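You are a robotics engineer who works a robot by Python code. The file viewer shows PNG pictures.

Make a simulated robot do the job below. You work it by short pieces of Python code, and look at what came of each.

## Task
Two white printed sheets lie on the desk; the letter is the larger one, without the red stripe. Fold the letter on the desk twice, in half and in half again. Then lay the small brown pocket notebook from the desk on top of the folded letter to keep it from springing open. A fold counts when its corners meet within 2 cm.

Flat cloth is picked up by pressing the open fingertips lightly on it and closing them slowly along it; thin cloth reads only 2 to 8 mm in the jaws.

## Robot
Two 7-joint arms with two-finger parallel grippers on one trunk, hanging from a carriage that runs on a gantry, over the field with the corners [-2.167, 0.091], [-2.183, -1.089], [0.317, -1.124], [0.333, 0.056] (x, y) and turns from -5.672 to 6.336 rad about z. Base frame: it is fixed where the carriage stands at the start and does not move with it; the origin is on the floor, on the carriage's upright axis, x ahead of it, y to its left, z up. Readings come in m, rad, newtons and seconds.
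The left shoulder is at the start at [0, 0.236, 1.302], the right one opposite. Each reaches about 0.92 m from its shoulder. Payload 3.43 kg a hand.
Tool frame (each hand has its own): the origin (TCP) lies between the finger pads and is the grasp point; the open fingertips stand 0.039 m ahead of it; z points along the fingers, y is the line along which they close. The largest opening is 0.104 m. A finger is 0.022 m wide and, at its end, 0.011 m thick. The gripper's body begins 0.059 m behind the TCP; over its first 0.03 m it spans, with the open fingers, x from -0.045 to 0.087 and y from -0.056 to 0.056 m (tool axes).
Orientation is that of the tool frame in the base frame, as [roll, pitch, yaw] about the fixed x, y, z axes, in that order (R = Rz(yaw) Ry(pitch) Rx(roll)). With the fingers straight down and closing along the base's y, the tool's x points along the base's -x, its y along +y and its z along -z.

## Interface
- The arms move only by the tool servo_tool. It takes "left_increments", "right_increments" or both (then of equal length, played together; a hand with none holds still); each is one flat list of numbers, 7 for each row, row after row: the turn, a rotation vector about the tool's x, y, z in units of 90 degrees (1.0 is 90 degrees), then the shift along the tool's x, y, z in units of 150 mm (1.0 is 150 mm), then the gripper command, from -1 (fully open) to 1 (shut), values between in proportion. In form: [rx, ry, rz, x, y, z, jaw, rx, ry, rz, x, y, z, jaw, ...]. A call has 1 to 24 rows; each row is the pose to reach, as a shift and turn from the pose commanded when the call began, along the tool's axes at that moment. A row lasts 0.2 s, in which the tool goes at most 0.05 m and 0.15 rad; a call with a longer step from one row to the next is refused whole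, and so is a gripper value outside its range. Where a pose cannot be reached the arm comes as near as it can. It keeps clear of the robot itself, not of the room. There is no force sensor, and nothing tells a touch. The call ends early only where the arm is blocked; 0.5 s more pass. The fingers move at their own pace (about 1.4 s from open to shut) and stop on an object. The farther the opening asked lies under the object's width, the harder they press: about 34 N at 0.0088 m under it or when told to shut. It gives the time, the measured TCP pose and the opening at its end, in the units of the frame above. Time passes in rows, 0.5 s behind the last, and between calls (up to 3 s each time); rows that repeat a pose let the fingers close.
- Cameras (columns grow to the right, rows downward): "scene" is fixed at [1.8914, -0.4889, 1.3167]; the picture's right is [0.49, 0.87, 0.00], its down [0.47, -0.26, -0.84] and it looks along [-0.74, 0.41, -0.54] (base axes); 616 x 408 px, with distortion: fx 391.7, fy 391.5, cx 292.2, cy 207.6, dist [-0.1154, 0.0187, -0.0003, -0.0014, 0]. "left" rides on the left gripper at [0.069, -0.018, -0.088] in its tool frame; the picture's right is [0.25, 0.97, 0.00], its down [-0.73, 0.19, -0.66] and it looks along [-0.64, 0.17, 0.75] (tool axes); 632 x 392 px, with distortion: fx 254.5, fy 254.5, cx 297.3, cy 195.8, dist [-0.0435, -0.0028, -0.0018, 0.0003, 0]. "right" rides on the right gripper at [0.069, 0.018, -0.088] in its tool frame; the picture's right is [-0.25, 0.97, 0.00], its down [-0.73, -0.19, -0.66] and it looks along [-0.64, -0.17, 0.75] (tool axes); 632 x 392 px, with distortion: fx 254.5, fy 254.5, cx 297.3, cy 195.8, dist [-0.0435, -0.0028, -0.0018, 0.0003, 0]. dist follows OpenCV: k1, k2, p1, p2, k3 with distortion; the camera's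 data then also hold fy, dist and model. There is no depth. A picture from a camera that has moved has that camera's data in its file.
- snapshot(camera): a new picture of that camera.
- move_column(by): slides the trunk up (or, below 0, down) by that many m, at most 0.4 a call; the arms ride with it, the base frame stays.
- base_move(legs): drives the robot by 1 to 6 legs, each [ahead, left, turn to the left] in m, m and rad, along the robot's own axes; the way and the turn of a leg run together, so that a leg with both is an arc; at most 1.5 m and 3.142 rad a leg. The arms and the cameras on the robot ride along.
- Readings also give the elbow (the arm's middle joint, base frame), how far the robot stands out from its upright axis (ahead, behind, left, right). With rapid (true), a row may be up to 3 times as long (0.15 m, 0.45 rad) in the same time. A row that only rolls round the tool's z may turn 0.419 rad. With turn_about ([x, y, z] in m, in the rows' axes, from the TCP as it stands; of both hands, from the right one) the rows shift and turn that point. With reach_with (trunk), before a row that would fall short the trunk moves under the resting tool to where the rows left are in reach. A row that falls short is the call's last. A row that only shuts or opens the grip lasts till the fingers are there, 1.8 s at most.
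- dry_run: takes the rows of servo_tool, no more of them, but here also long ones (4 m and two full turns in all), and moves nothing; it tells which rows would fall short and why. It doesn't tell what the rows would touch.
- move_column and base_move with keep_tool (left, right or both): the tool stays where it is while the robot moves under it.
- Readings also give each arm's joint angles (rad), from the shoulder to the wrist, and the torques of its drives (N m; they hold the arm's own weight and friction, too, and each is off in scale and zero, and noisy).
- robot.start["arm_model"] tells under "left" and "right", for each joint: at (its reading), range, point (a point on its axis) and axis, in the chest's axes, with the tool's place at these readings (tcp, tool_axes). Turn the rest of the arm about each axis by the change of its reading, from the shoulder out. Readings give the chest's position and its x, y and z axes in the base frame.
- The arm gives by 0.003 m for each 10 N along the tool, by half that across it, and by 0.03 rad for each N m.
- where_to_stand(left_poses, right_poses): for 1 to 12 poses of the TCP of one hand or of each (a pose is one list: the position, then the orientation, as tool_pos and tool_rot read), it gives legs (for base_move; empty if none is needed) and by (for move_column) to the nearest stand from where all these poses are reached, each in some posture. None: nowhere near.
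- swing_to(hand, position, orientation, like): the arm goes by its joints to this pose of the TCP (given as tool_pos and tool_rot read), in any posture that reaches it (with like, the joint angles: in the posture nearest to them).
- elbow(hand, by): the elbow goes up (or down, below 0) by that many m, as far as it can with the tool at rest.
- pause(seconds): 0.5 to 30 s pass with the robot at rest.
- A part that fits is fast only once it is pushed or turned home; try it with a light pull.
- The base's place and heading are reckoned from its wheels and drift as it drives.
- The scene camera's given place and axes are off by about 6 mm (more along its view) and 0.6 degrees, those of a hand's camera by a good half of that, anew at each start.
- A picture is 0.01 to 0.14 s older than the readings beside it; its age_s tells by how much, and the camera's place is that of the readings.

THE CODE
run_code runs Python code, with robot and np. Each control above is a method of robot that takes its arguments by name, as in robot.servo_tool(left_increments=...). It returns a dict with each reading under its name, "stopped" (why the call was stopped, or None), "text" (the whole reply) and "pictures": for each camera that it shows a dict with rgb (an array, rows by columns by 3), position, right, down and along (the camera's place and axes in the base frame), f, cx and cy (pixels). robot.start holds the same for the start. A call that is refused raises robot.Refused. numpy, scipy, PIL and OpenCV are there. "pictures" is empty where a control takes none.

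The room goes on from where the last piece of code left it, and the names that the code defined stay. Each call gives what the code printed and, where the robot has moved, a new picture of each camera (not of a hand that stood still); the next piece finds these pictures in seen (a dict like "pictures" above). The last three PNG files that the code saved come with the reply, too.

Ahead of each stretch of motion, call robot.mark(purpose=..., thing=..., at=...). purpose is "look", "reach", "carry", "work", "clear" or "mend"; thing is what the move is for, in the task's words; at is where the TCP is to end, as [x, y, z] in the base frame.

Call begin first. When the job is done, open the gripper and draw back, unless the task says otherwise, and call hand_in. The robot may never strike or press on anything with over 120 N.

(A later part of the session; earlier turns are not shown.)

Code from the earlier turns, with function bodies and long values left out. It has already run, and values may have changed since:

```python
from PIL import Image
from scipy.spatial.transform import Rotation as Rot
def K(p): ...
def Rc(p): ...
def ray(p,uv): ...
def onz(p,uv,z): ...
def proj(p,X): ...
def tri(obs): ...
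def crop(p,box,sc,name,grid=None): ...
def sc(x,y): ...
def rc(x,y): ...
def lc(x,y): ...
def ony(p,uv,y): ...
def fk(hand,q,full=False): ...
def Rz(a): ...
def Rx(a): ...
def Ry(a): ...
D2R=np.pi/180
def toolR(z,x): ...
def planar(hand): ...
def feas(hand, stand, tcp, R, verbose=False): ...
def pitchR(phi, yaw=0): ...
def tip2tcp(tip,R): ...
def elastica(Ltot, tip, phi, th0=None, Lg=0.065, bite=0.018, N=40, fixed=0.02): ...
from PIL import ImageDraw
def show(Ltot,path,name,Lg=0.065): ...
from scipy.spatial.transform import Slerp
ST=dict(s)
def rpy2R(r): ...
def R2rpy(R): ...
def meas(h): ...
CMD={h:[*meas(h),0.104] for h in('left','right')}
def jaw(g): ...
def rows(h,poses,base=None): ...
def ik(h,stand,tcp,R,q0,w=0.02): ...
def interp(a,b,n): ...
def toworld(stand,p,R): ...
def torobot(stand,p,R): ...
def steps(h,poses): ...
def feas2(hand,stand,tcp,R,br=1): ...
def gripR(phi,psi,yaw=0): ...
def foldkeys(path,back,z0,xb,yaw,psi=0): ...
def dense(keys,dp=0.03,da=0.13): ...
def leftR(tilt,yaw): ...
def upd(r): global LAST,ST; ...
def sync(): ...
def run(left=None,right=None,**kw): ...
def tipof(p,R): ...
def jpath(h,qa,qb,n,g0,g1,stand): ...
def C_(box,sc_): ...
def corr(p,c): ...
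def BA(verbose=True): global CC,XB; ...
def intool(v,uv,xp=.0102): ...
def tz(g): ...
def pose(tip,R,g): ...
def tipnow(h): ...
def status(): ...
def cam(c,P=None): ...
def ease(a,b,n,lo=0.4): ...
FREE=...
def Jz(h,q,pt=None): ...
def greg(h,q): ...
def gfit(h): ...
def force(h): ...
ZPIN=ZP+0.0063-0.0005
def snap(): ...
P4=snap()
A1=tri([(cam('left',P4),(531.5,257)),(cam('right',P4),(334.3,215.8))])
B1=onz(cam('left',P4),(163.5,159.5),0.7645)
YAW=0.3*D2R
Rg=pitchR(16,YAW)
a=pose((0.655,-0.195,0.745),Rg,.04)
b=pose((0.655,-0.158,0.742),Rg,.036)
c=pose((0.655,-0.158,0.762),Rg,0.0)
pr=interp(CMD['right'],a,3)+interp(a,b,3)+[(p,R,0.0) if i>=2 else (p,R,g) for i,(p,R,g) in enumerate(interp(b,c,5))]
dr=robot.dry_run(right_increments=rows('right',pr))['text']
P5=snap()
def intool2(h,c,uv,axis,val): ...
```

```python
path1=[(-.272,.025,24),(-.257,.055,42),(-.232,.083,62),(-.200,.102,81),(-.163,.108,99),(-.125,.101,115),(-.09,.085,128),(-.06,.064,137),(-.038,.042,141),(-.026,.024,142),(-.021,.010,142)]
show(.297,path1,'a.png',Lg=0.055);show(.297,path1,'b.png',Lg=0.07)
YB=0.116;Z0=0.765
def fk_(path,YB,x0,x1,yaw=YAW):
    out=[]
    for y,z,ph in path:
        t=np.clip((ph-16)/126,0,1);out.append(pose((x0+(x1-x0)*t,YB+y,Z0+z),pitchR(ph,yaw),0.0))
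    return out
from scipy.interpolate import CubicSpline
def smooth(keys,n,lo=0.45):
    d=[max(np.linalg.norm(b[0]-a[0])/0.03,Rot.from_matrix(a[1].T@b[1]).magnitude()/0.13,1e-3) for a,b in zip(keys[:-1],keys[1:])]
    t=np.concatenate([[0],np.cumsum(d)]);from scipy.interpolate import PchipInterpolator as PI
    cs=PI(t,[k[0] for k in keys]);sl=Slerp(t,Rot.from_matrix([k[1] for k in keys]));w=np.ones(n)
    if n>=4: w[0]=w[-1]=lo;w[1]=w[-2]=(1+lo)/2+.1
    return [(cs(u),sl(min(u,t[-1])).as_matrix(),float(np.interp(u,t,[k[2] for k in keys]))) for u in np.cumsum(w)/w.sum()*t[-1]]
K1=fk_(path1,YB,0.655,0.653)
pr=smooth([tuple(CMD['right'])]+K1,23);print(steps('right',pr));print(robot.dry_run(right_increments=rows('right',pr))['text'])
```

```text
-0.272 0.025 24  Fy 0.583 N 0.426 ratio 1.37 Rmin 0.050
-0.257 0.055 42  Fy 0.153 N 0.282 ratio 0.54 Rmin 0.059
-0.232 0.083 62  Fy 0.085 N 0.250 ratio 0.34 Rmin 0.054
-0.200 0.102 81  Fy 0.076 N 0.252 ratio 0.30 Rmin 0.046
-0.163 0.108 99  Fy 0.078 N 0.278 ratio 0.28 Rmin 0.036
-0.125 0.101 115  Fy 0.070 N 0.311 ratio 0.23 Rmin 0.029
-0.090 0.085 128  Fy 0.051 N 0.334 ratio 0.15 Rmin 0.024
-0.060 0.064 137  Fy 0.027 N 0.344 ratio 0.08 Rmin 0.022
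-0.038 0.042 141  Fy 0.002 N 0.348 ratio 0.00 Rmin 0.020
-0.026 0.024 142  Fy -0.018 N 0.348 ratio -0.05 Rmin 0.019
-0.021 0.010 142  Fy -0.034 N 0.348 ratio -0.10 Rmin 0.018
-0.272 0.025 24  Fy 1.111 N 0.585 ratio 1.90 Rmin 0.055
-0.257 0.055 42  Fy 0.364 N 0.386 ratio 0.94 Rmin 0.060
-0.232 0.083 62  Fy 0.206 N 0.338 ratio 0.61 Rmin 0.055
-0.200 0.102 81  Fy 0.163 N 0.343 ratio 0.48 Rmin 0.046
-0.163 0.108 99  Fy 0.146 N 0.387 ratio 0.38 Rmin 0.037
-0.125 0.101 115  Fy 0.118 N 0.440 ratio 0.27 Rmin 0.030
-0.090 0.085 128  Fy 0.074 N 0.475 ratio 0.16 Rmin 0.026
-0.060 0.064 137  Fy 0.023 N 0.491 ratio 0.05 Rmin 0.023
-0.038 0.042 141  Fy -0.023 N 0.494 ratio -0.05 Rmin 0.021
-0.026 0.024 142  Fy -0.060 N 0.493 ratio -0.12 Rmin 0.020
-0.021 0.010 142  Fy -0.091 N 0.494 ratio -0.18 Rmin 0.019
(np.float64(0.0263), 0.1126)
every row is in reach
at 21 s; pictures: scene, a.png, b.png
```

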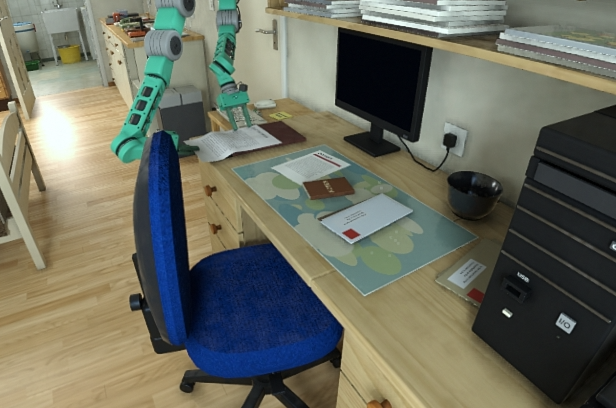

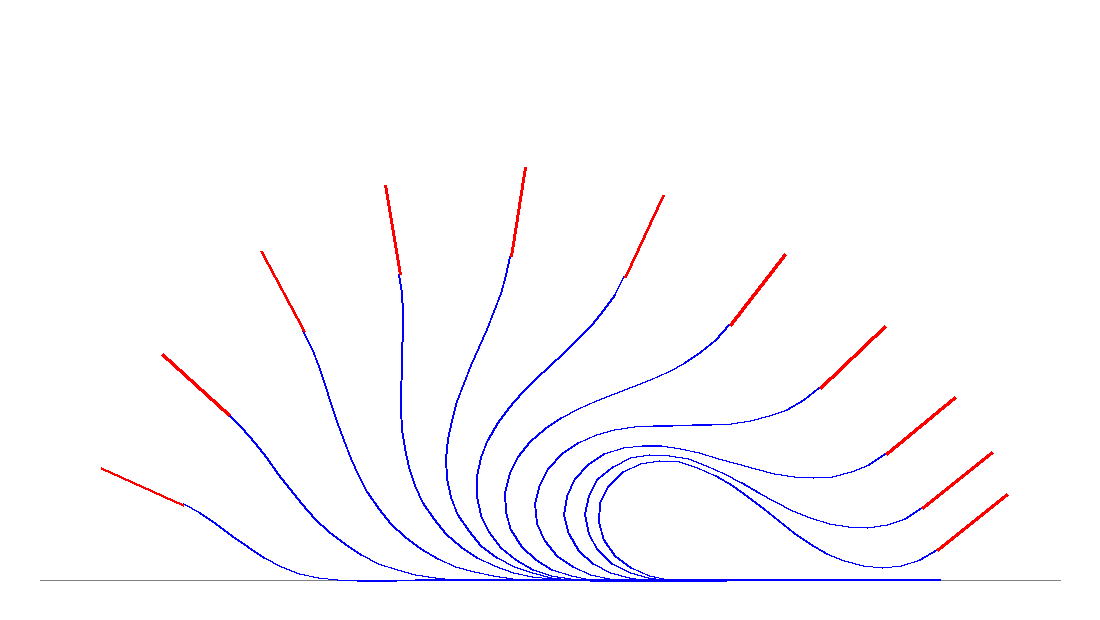

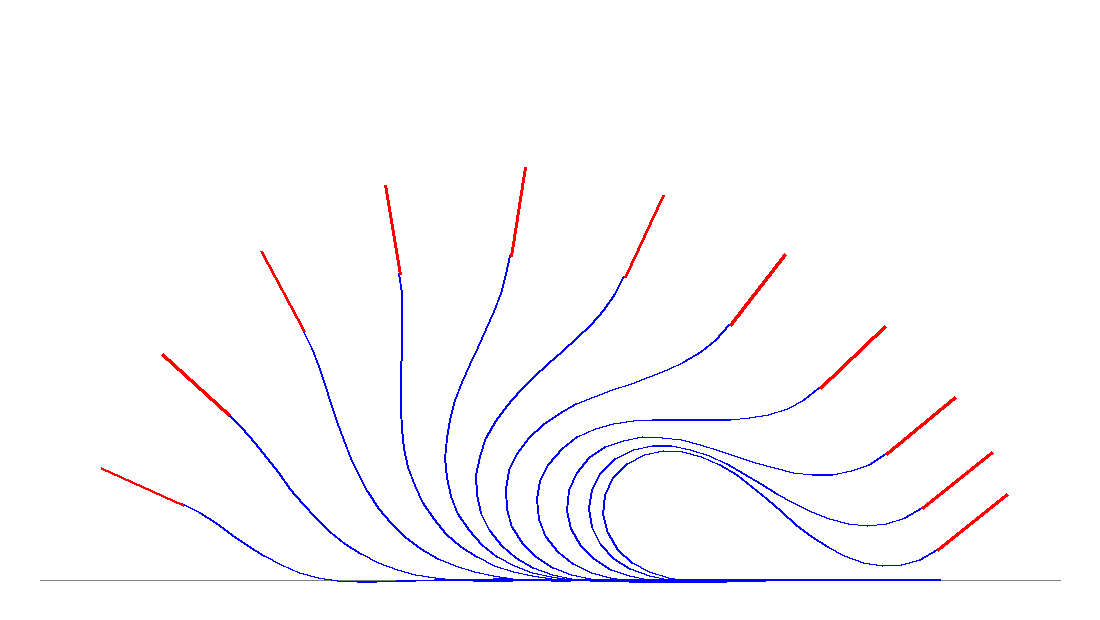

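```python
path1=[(-.274,.025,24),(-.261,.058,42),(-.237,.089,62),(-.204,.110,81),(-.165,.117,99),(-.128,.109,114),(-.09,.089,128),(-.06,.066,137),(-.033,.036,141)]
K1=fk_(path1,YB,0.655,0.653)
pr=smooth([tuple(CMD['right'])]+K1[:6],17);print(steps('right',pr))
robot.mark(purpose='work',thing='letter',at=K1[-1][0].tolist())
run(None,pr);status()
P6=snap();crop(P6['scene'],(165,20,325,180),6,'a.png',10);Image.fromarray(P6['left']['rgb']).save('b.png')
```

```text
(np.float64(0.0186), 0.11)
left tip [0.5756 0.0471 0.774 ] err mm [ 3.5 -0.8  4.6] rot [-0.005 -0.006  0.001] gap 0.0495 
   q [-1.244, -0.543, 0.942, 0.929, 2.464, 0.965, 0.506] tq [-0.71, 5.38, 7.88, 9.4, 0.01, 0.07, -0.28] elb [0.1155, 0.1993, 1.0992]
right tip [ 0.6543 -0.0108  0.8745] err mm [0.9 1.3 0.7] rot [0.001 0.005 0.002] gap 0.0015 
   q [-0.005, -0.885, 1.004, 1.487, 1.904, 2.429, -0.218] tq [0.89, 3.88, 10.76, 9.42, -0.49, 0.1, 0.09] elb [0.3828, -0.181, 1.114]
[0.2696, 0.0358, 0.77] [0.2684, 0.0362, 1.3713] 24.8
at 25 s; pictures: scene, right, a.png, b.png
```

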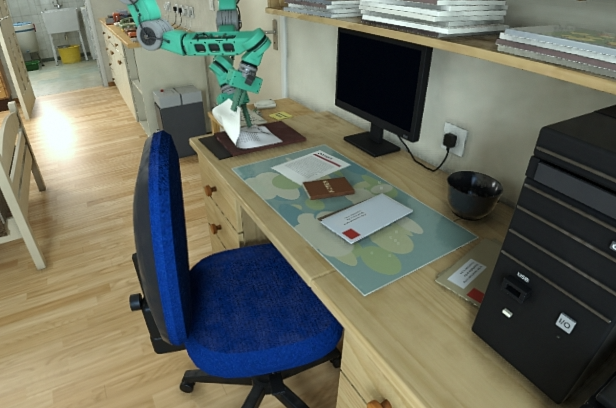

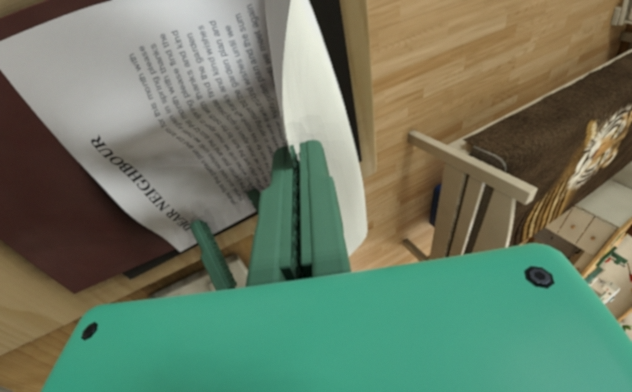

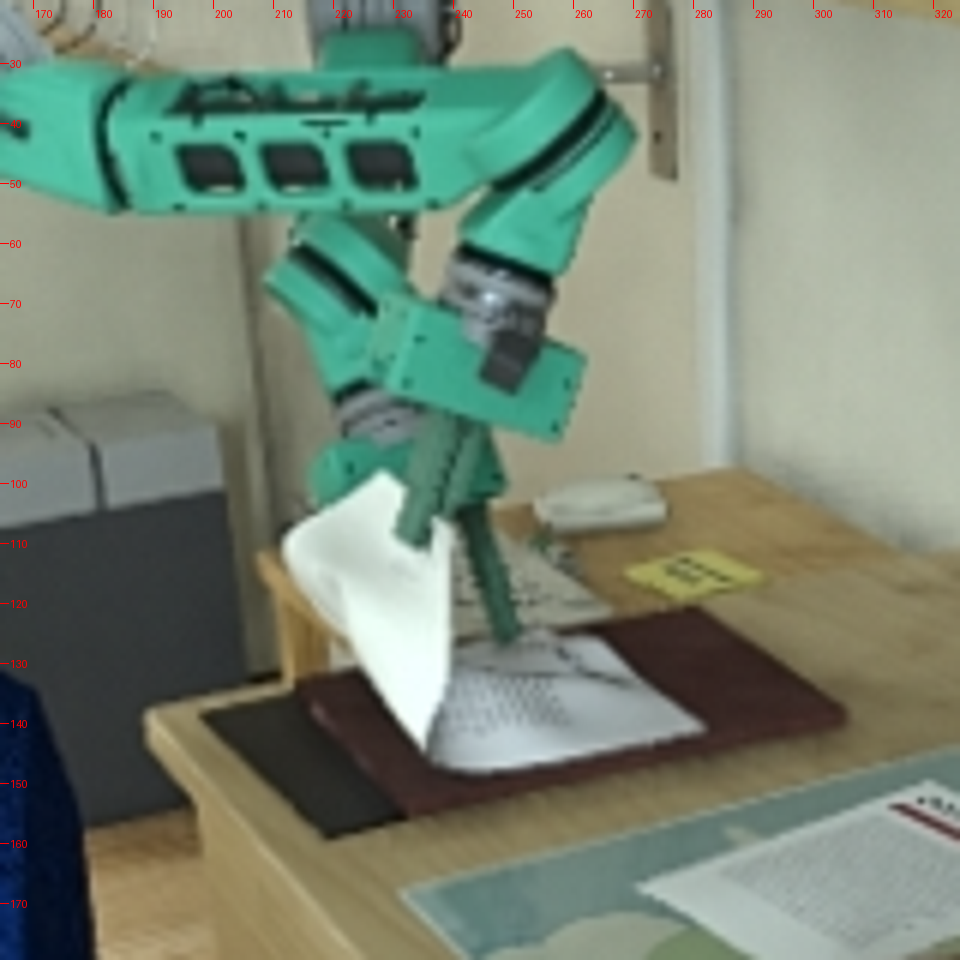

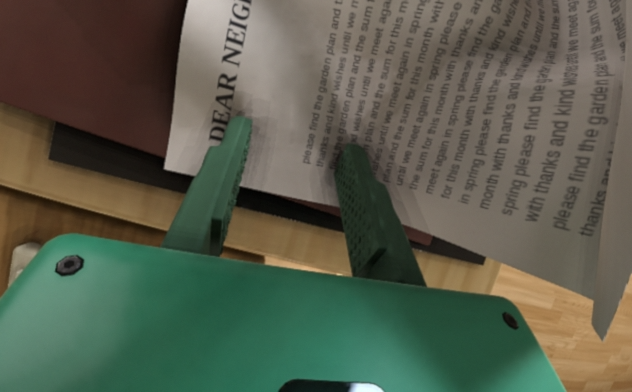

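```python
crop(P6['right'],(0,0,400,310),3,'a.png',20);crop(P6['scene'],(200,85,300,165),12,'b.png',10);crop(P6['left'],(132,0,632,360),2,'c.png',20)
print(force('left'),force('right'))
```

```text
('Fz 6.5', 'res', array([-0.71, -2.72, -2.97, -3.53,  0.46,  0.8 , -0.16]), 'Jz', array([-0.  ,  0.49,  0.57,  0.48, -0.07, -0.11, -0.  ])) ('Fz -2.0', 'res', array([ 0.89,  0.05,  0.44,  0.2 , -0.25, -0.11, -0.06]), 'Jz', array([-0.  ,  0.24,  0.37,  0.31, -0.07, -0.02,  0.  ]))
at 25 s; pictures: a.png, b.png, c.png
```

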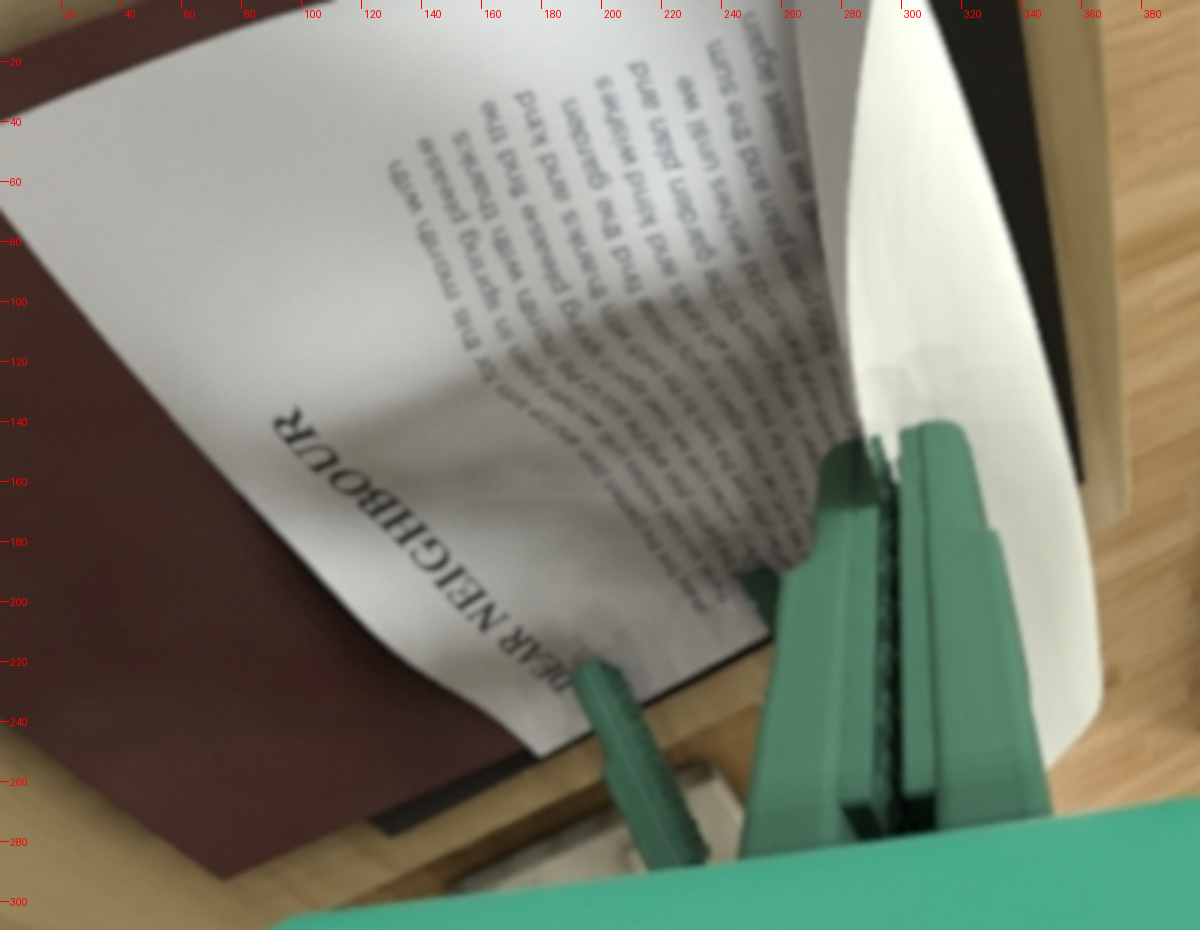

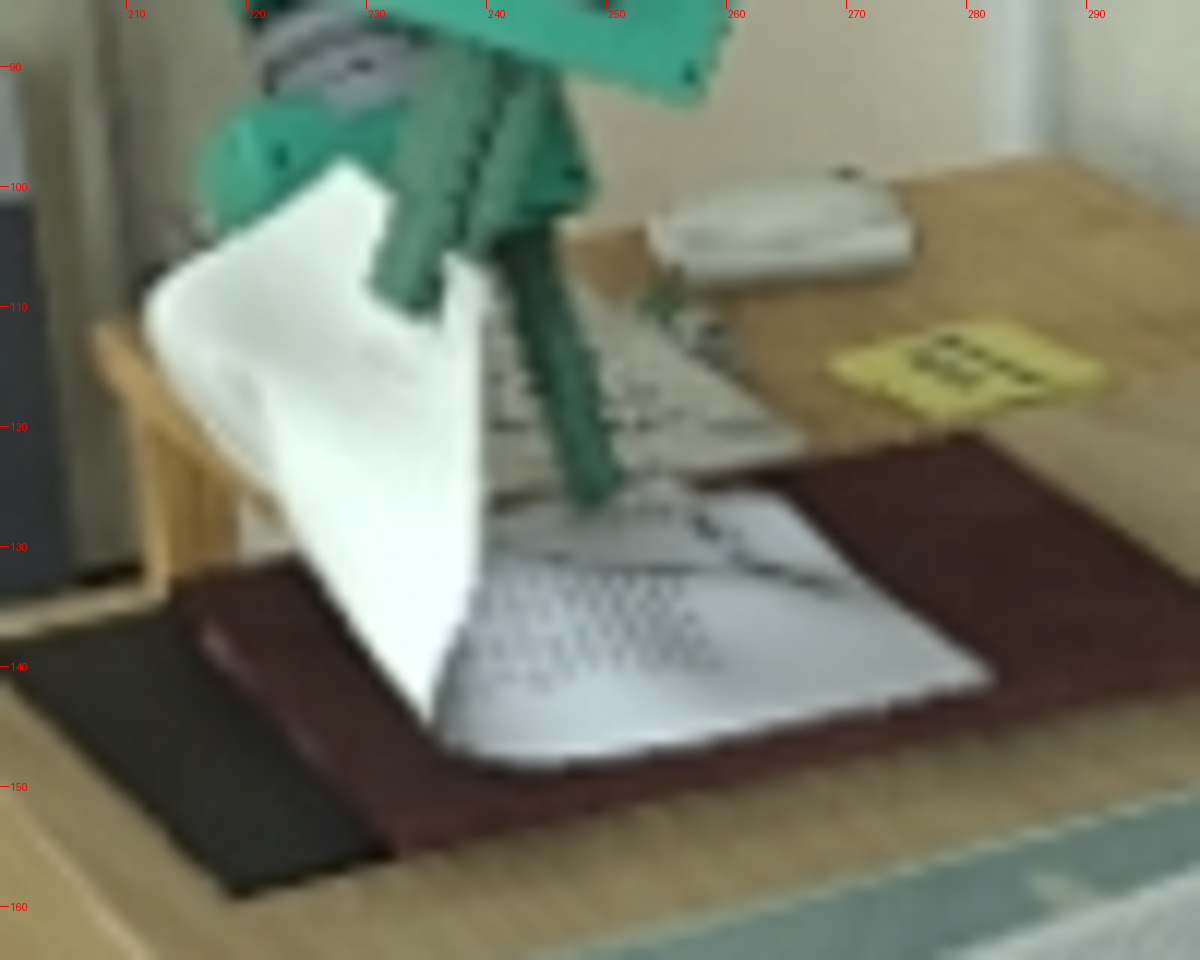

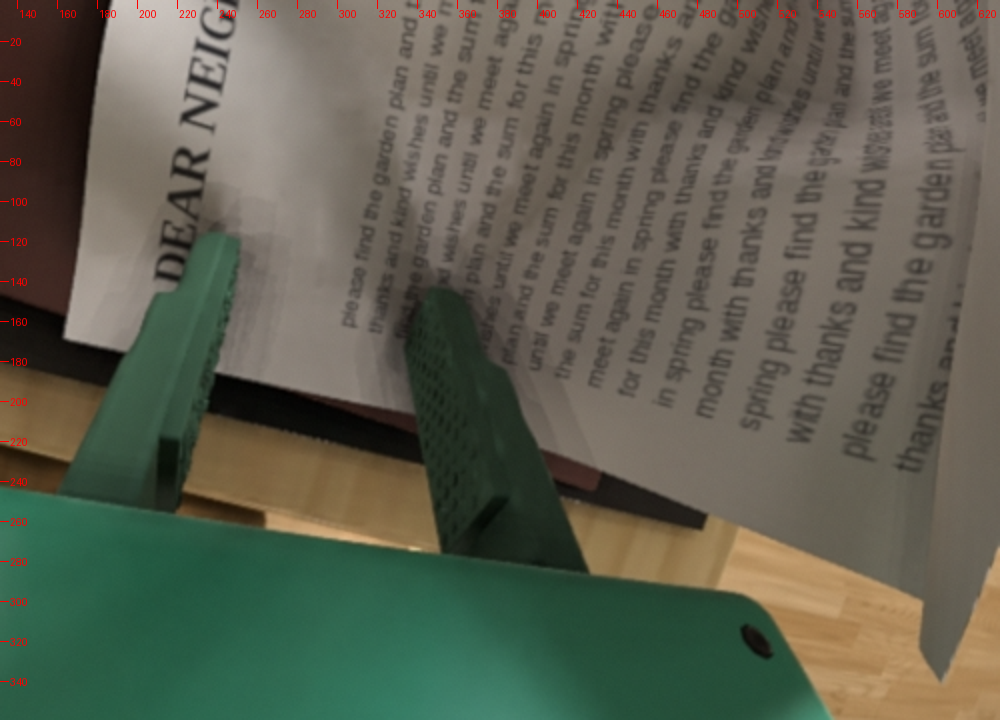

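```python
def overlay(p,lines,box,sc_,name,pts=()):
    im=Image.fromarray(p['rgb']).crop(box);im=im.resize((im.width*sc_,im.height*sc_),Image.BICUBIC);d=ImageDraw.Draw(im)
    for ln,col in lines:
        ln=np.array(ln,float);ok=((ln-p['position'])@np.array(p['along']))>0.6*np.linalg.norm(ln-p['position'],axis=1)*0.8
        if ok.sum()<2: continue
        uv=(proj(p,ln[ok])-box[:2]+.5)*sc_;d.line([tuple(u) for u in uv],fill=col,width=1)
    for X,col in pts:
        u=(proj(p,X)[0]-box[:2]+.5)*sc_;d.ellipse([u[0]-3,u[1]-3,u[0]+3,u[1]+3],outline=col)
    im.save(name)
th=None
for y,z,ph in path1[:6]: th,Y,Z,*_=elastica(.297,(y,z),ph,th,Lg=0.06)
Y=np.r_[0,Y,Y[-1]-.019*np.cos(114*D2R)];Z=np.r_[0,Z,Z[-1]+.019*np.sin(114*D2R)]
ln=[(np.c_[x+0*Y,YB+Y,Z0+Z],c) for x,c in((.549,'red'),(.654,'yellow'),(.759,'blue'))]
ln.append((np.linspace([.549,YB+Y[-1],Z0+Z[-1]],[.759,YB+Y[-1],Z0+Z[-1]],12),'lime'));ln.append((np.linspace([.549,YB,Z0],[.759,YB,Z0],12),'lime'))
overlay(cam('scene',P6),ln,(200,85,300,165),12,'a.png');overlay(cam('right',P6),ln,(0,0,400,310),3,'b.png');overlay(cam('left',P6),ln,(132,0,632,392),2,'c.png')
print(tri([(cam('scene',P6),(228,97.5)),(cam('left',P6),(601.5,340))]),tri([(cam('scene',P6),(211.5,109)),(cam('left',P6),(601.5,340))]))
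```

```text
(array([0.5482, 0.0088, 0.8873]), [0.0008, 0.0008]) (array([ 0.5375, -0.0561,  0.8557]), [0.0029, 0.0029])
at 25 s; pictures: a.png, b.png, c.png
```

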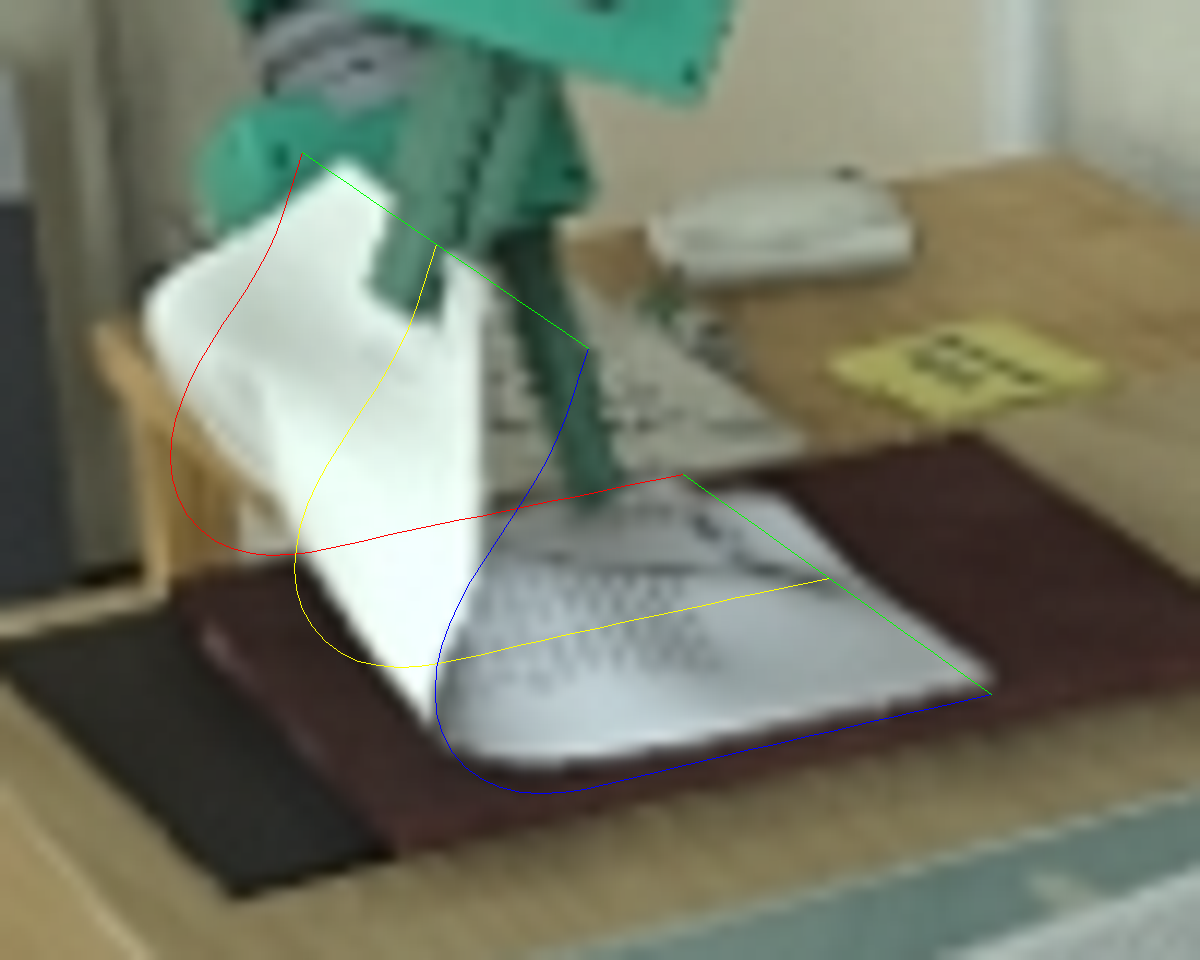

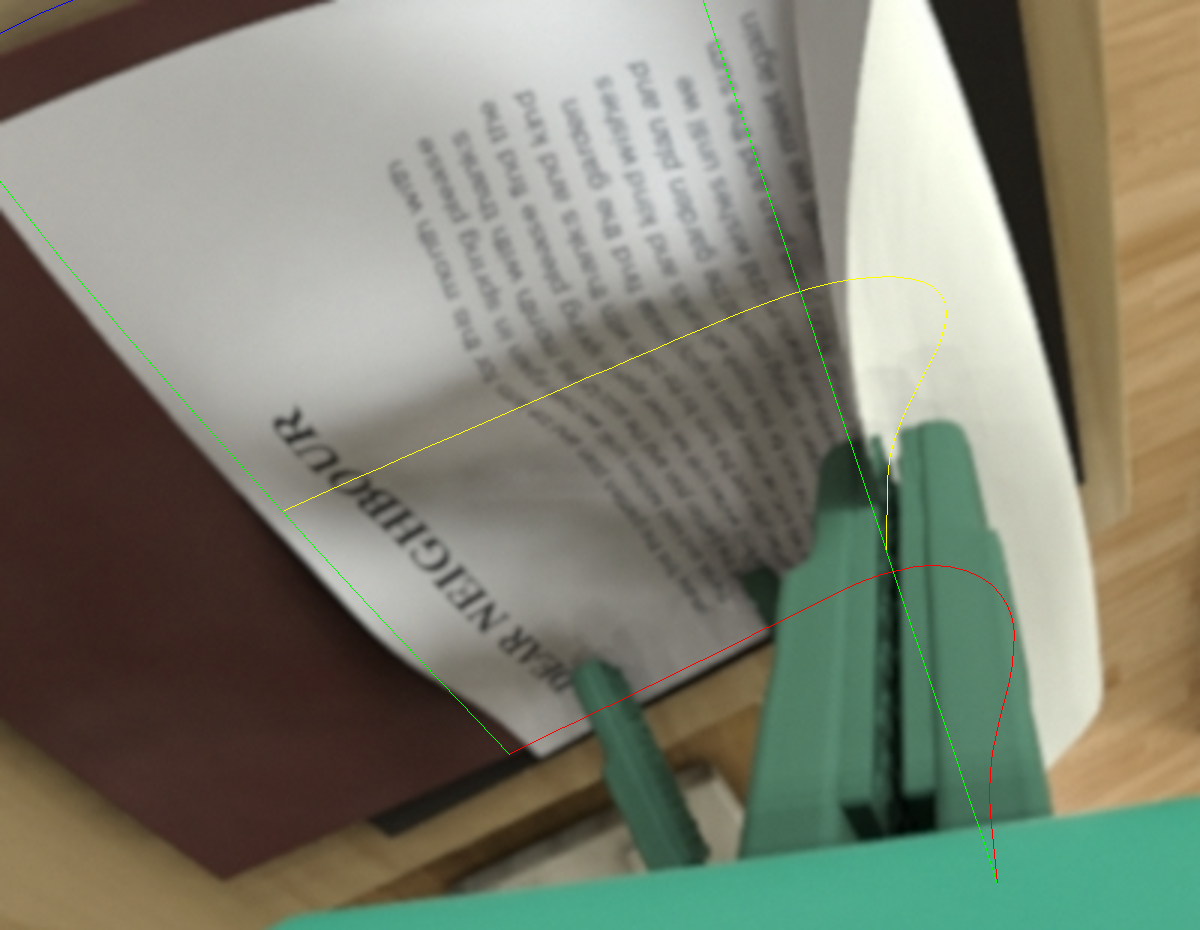

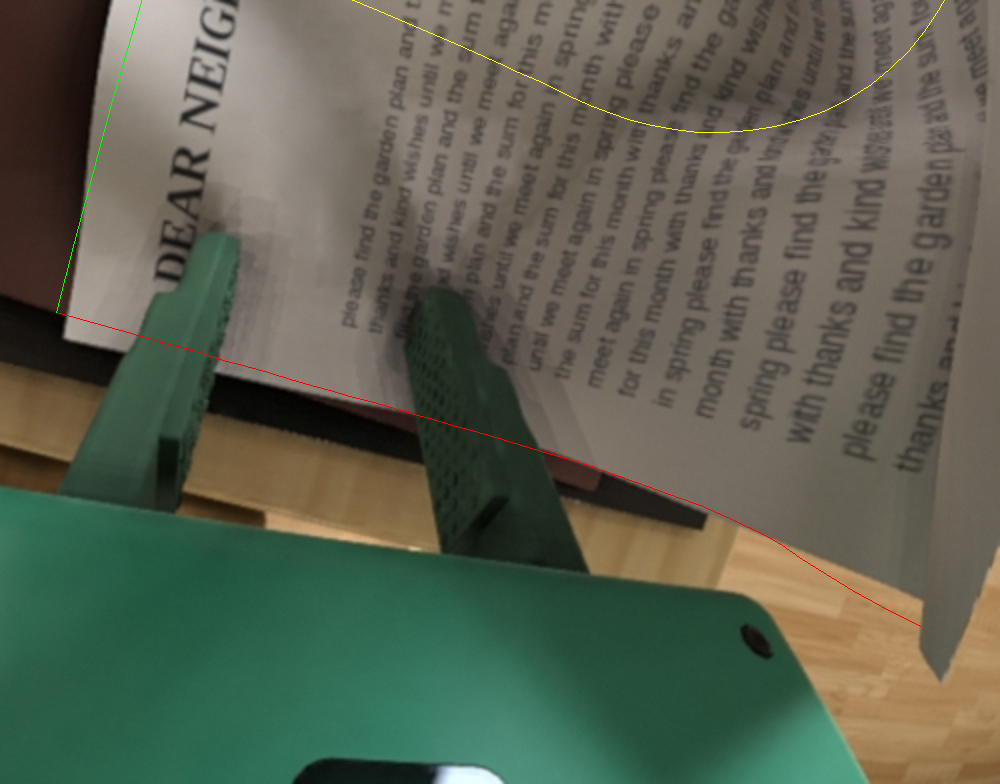

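```python
RL=CMD['left'][1]
a=pose((0.568,0.048,ZPIN+0.010),RL,.05)
robot.mark(purpose='clear',thing='letter',at=pose((0.515,0.045,0.80),RL,.05)[0].tolist())
run(interp(CMD['left'],a,2));status()
P7=snap();crop(P7['right'],(0,0,400,310),3,'a.png',20);crop(P7['scene'],(200,85,300,165),12,'b.png',10)
```

```text
left tip [0.5683 0.0486 0.7791] err mm [ 0.4  0.6 -0.2] rot [-0.001  0.002  0.001] gap 0.0495 
   q [-1.248, -0.578, 0.963, 0.956, 2.464, 0.993, 0.487] tq [0.38, 8.12, 10.47, 12.78, -0.27, -0.69, -0.12] elb [0.1111, 0.2009, 1.0991]
right tip [ 0.6542 -0.0108  0.8747] err mm [0.8 1.3 1. ] rot [0.003 0.003 0.004] gap 0.0015 
   q [-0.005, -0.885, 1.002, 1.489, 1.904, 2.426, -0.216] tq [1.1, 2.96, 9.65, 9.21, -0.25, 0.15, 0.24] elb [0.383, -0.1812, 1.114]
[0.2696, 0.0358, 0.77] [0.2681, 0.0362, 1.3713] 25.6
at 26 s; pictures: scene, left, a.png, b.png
```

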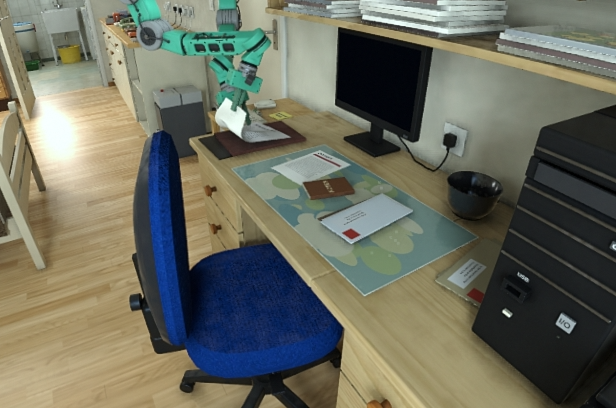

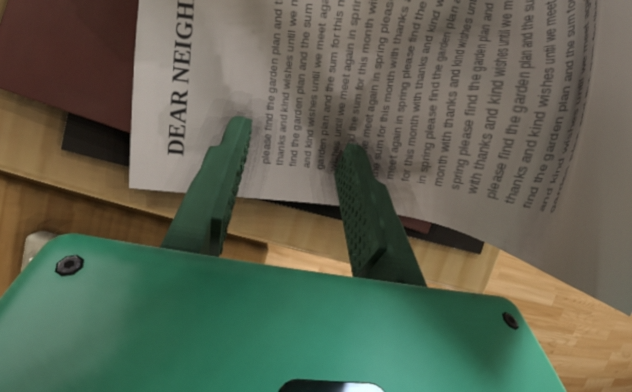

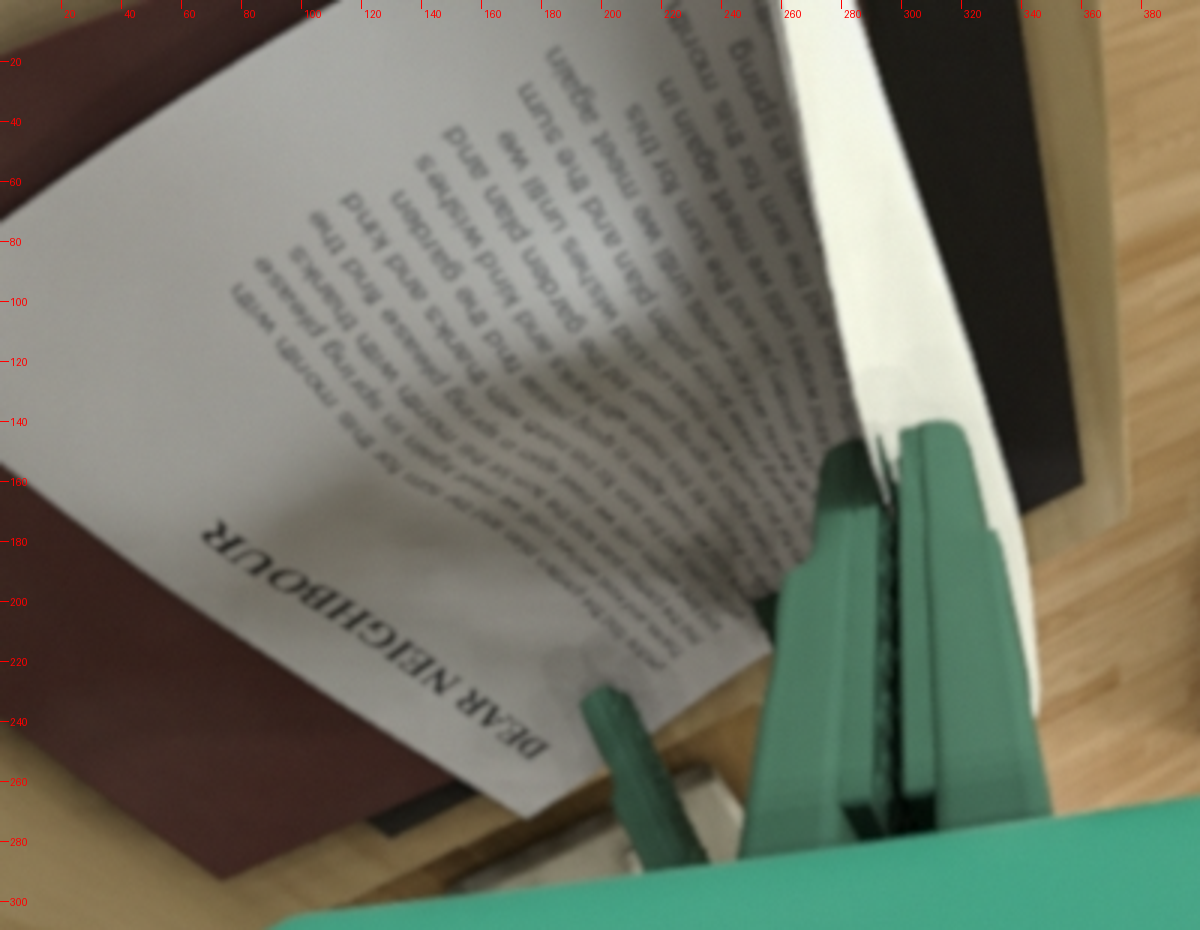

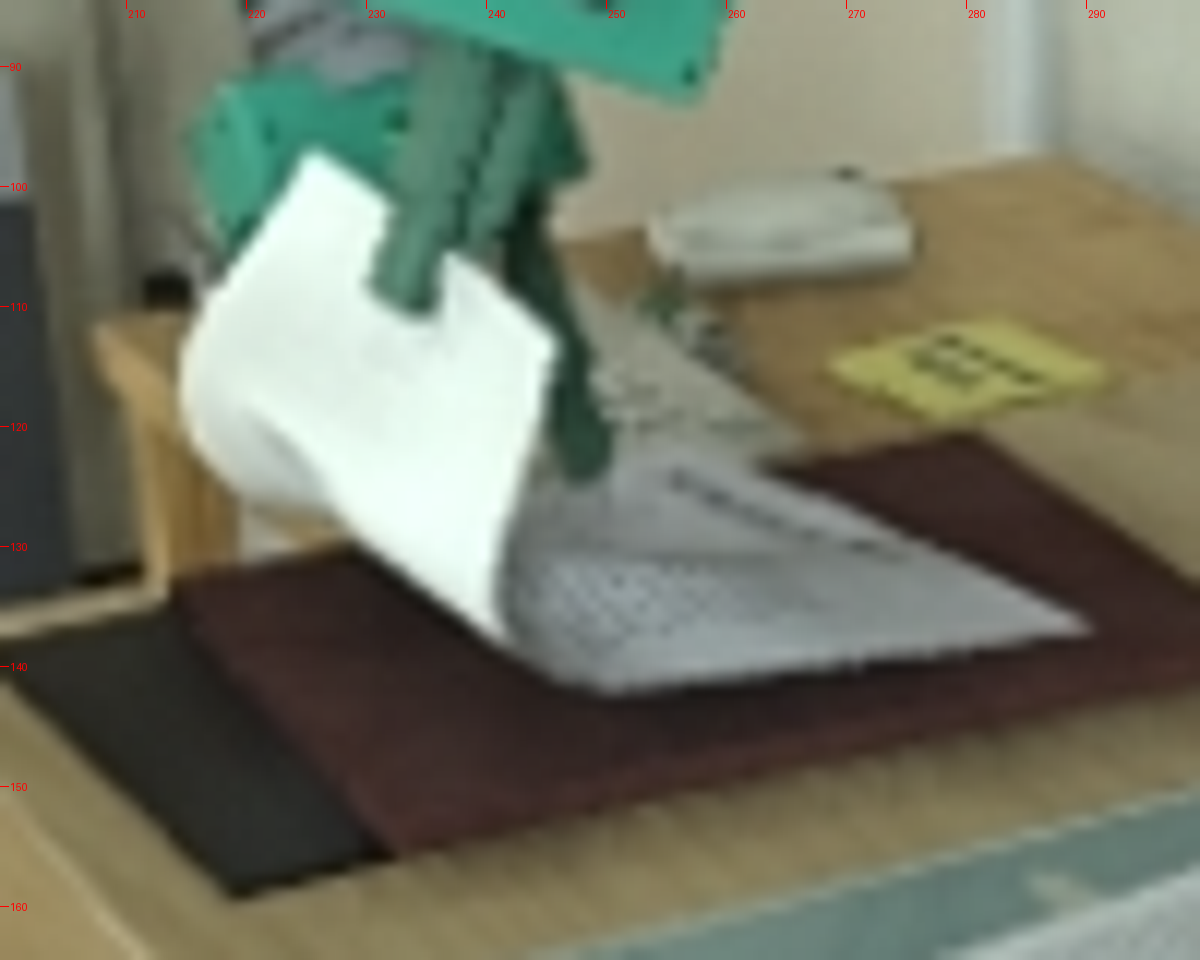

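```python
FREE.append(('left',ST['left_joint angles'],ST['left_joint torques']));FREE.append(('right',ST['right_joint angles'],ST['right_joint torques']))
P7=snap()
cl,cr,cs=cam('left',P7),cam('right',P7),cam('scene',P7)
print('B',tri([(cl,(129.5,188.5)),(cr,(175,272.3))]))
def plane(c,uv1,uv2):
    o,d1=ray(c,uv1);_,d2=ray(c,uv2);n=np.cross(d1,d2);return o,n/np.linalg.norm(n)
def hit(c,uv,pl):
    o,d=ray(c,uv);return o+d*((pl[0]-o)@pl[1])/(d@pl[1])
pb=plane(cr,(0,154.5),(100,223));pe=plane(cr,(0,73),(112,0))
print('C',hit(cs,(290.5,137),pb),hit(cs,(290.5,137),pe))
print('right edge',[hit(cs,uv,pe) for uv in[(280,138.5),(270,139.8),(260,141)]])
print('back edge',[hit(cl,uv,pb) for uv in[(131,120),(133,60),(135,2)]])
for nm_,uv in dict(A=(225.5,96.5),D=(246,113)).items(): print(nm_,[ony(cs,uv,y) for y in(-.015,-.004,.005)])
crop(P7['left'],(100,0,632,392),2,'c.png',20);crop(P7['right'],(0,0,400,310),3,'a.png',20);crop(P7['scene'],(200,85,300,165),12,'b.png',10)
```

```text
B (array([0.5211, 0.1286, 0.7684]), [0.0008, 0.0008])
C [0.7241 0.1694 0.7615] [0.7249 0.169  0.7619]
right edge [array([0.7312, 0.1225, 0.7681]), array([0.7368, 0.08  , 0.7743]), array([0.7422, 0.039 , 0.7806])]
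back edge [array([0.5575, 0.1453, 0.7508]), array([0.592 , 0.1539, 0.7478]), array([0.6272, 0.1647, 0.7417])]
A [array([ 0.5876, -0.015 ,  0.9055]), array([ 0.5572, -0.004 ,  0.8961]), array([0.5324, 0.005 , 0.8883])]
D [array([ 0.7638, -0.015 ,  0.8966]), array([ 0.7376, -0.004 ,  0.8869]), array([0.7161, 0.005 , 0.879 ])]
at 26 s; pictures: c.png, a.png, b.png
```

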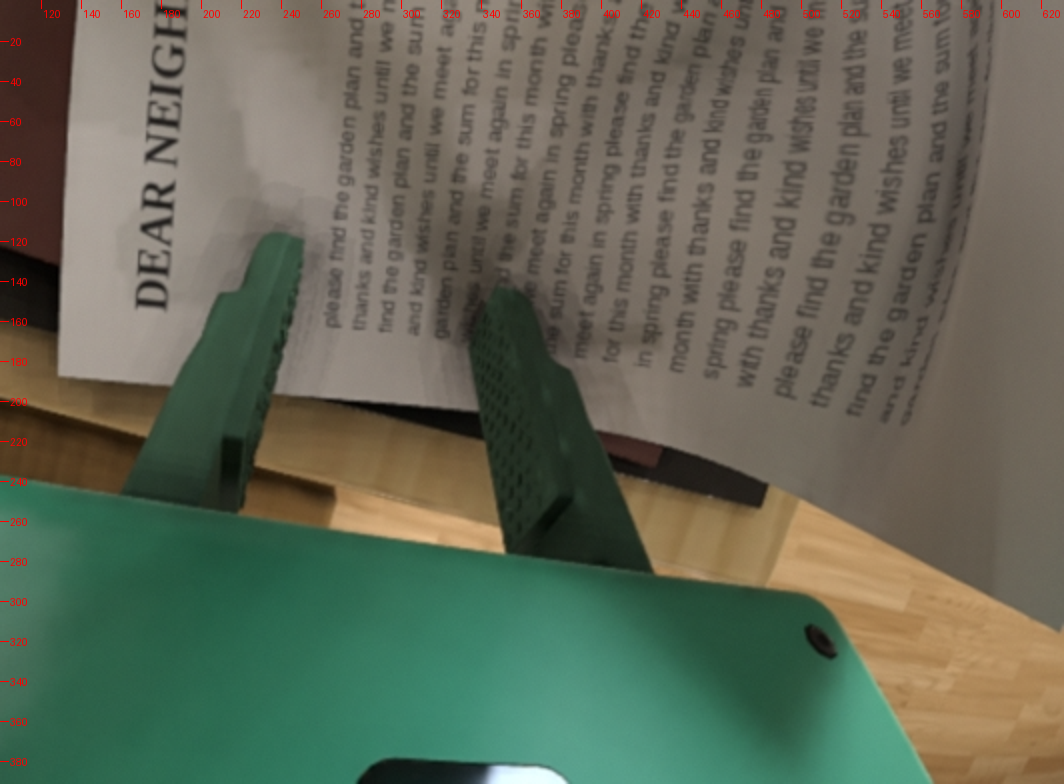

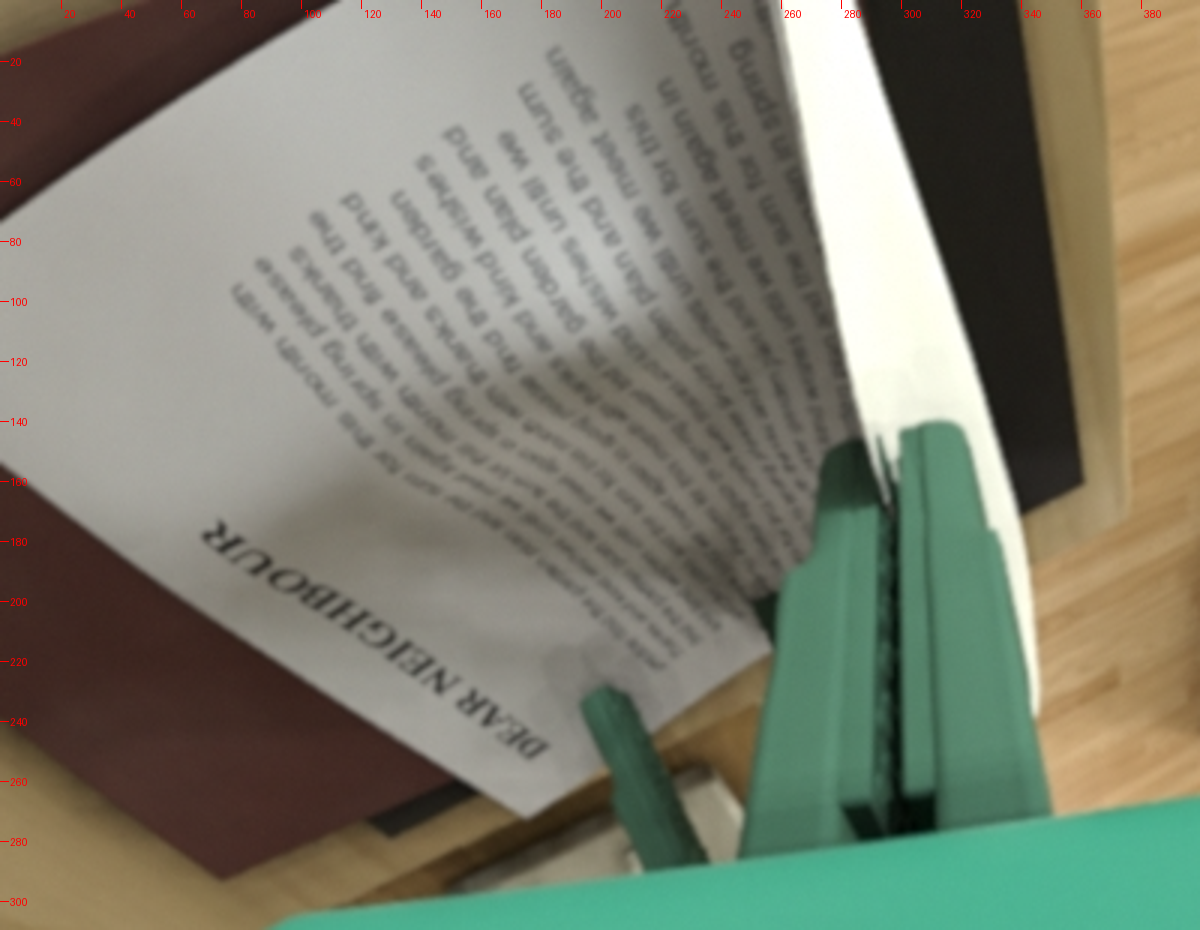

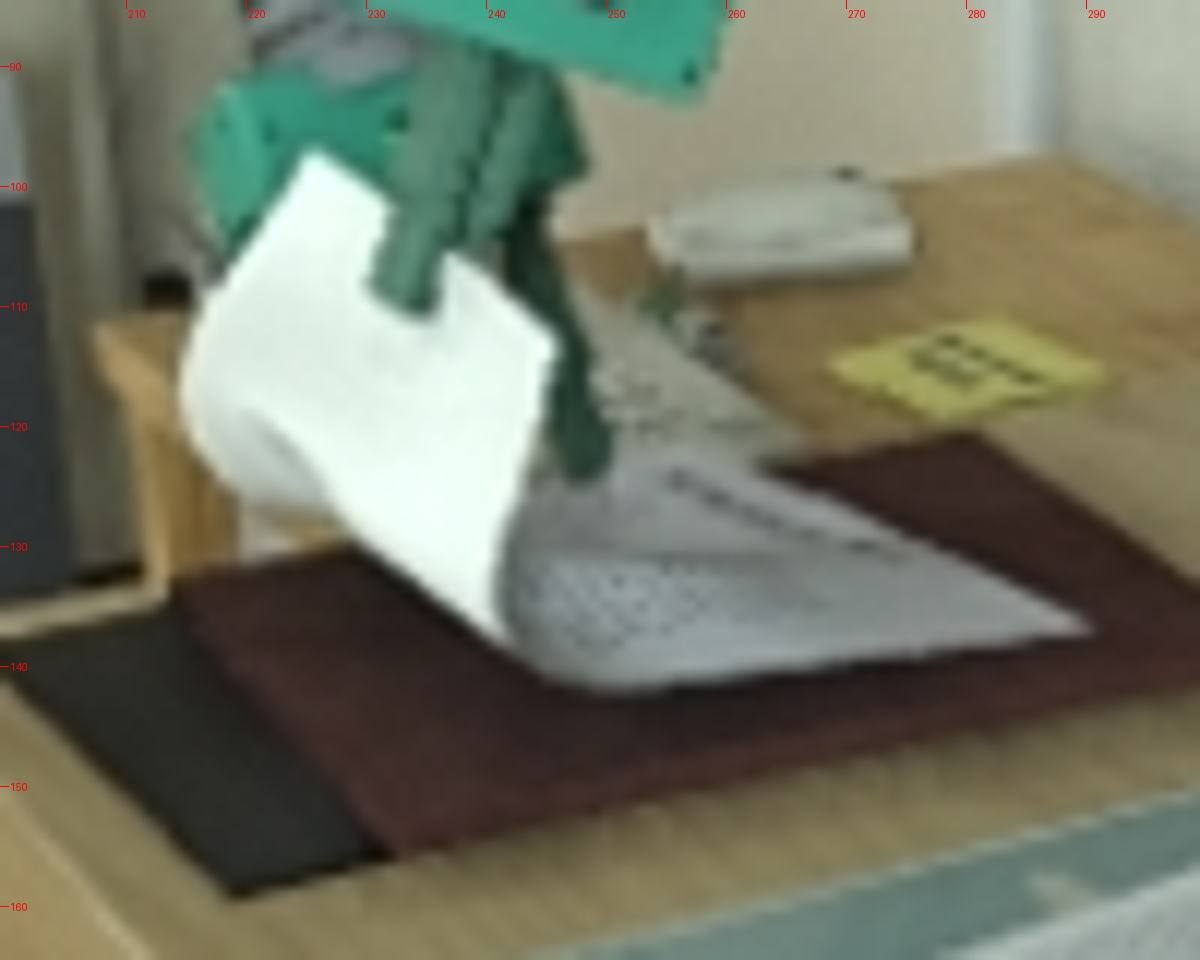

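```python
a=pose((0.498,0.06,0.80),RL,.05)
run(smooth([tuple(CMD['left']),pose((0.535,0.055,0.786),RL,.05),a],6));status()
P8=snap();crop(P8['right'],(0,0,400,310),3,'a.png',20);crop(P8['scene'],(200,85,300,165),12,'b.png',10)
```

```text
left tip [0.4989 0.0591 0.7999] err mm [ 1.  -0.9 -0.1] rot [-0.002  0.002  0.002] gap 0.0495 
   q [-1.319, -0.873, 1.03, 1.206, 2.417, 1.049, 0.543] tq [-0.51, 5.01, 9.43, 12.52, -0.46, -0.74, -0.12] elb [0.0507, 0.2366, 1.1159]
right tip [ 0.6541 -0.0109  0.8745] err mm [0.7 1.2 0.8] rot [0.003 0.003 0.004] gap 0.0015 
   q [-0.005, -0.885, 1.002, 1.489, 1.904, 2.426, -0.216] tq [0.88, 2.7, 10.14, 9.28, -0.33, 0.14, 0.23] elb [0.383, -0.1812, 1.114]
[0.2696, 0.0358, 0.77] [0.2681, 0.0362, 1.3713] 27.3
at 27 s; pictures: scene, left, a.png, b.png
```

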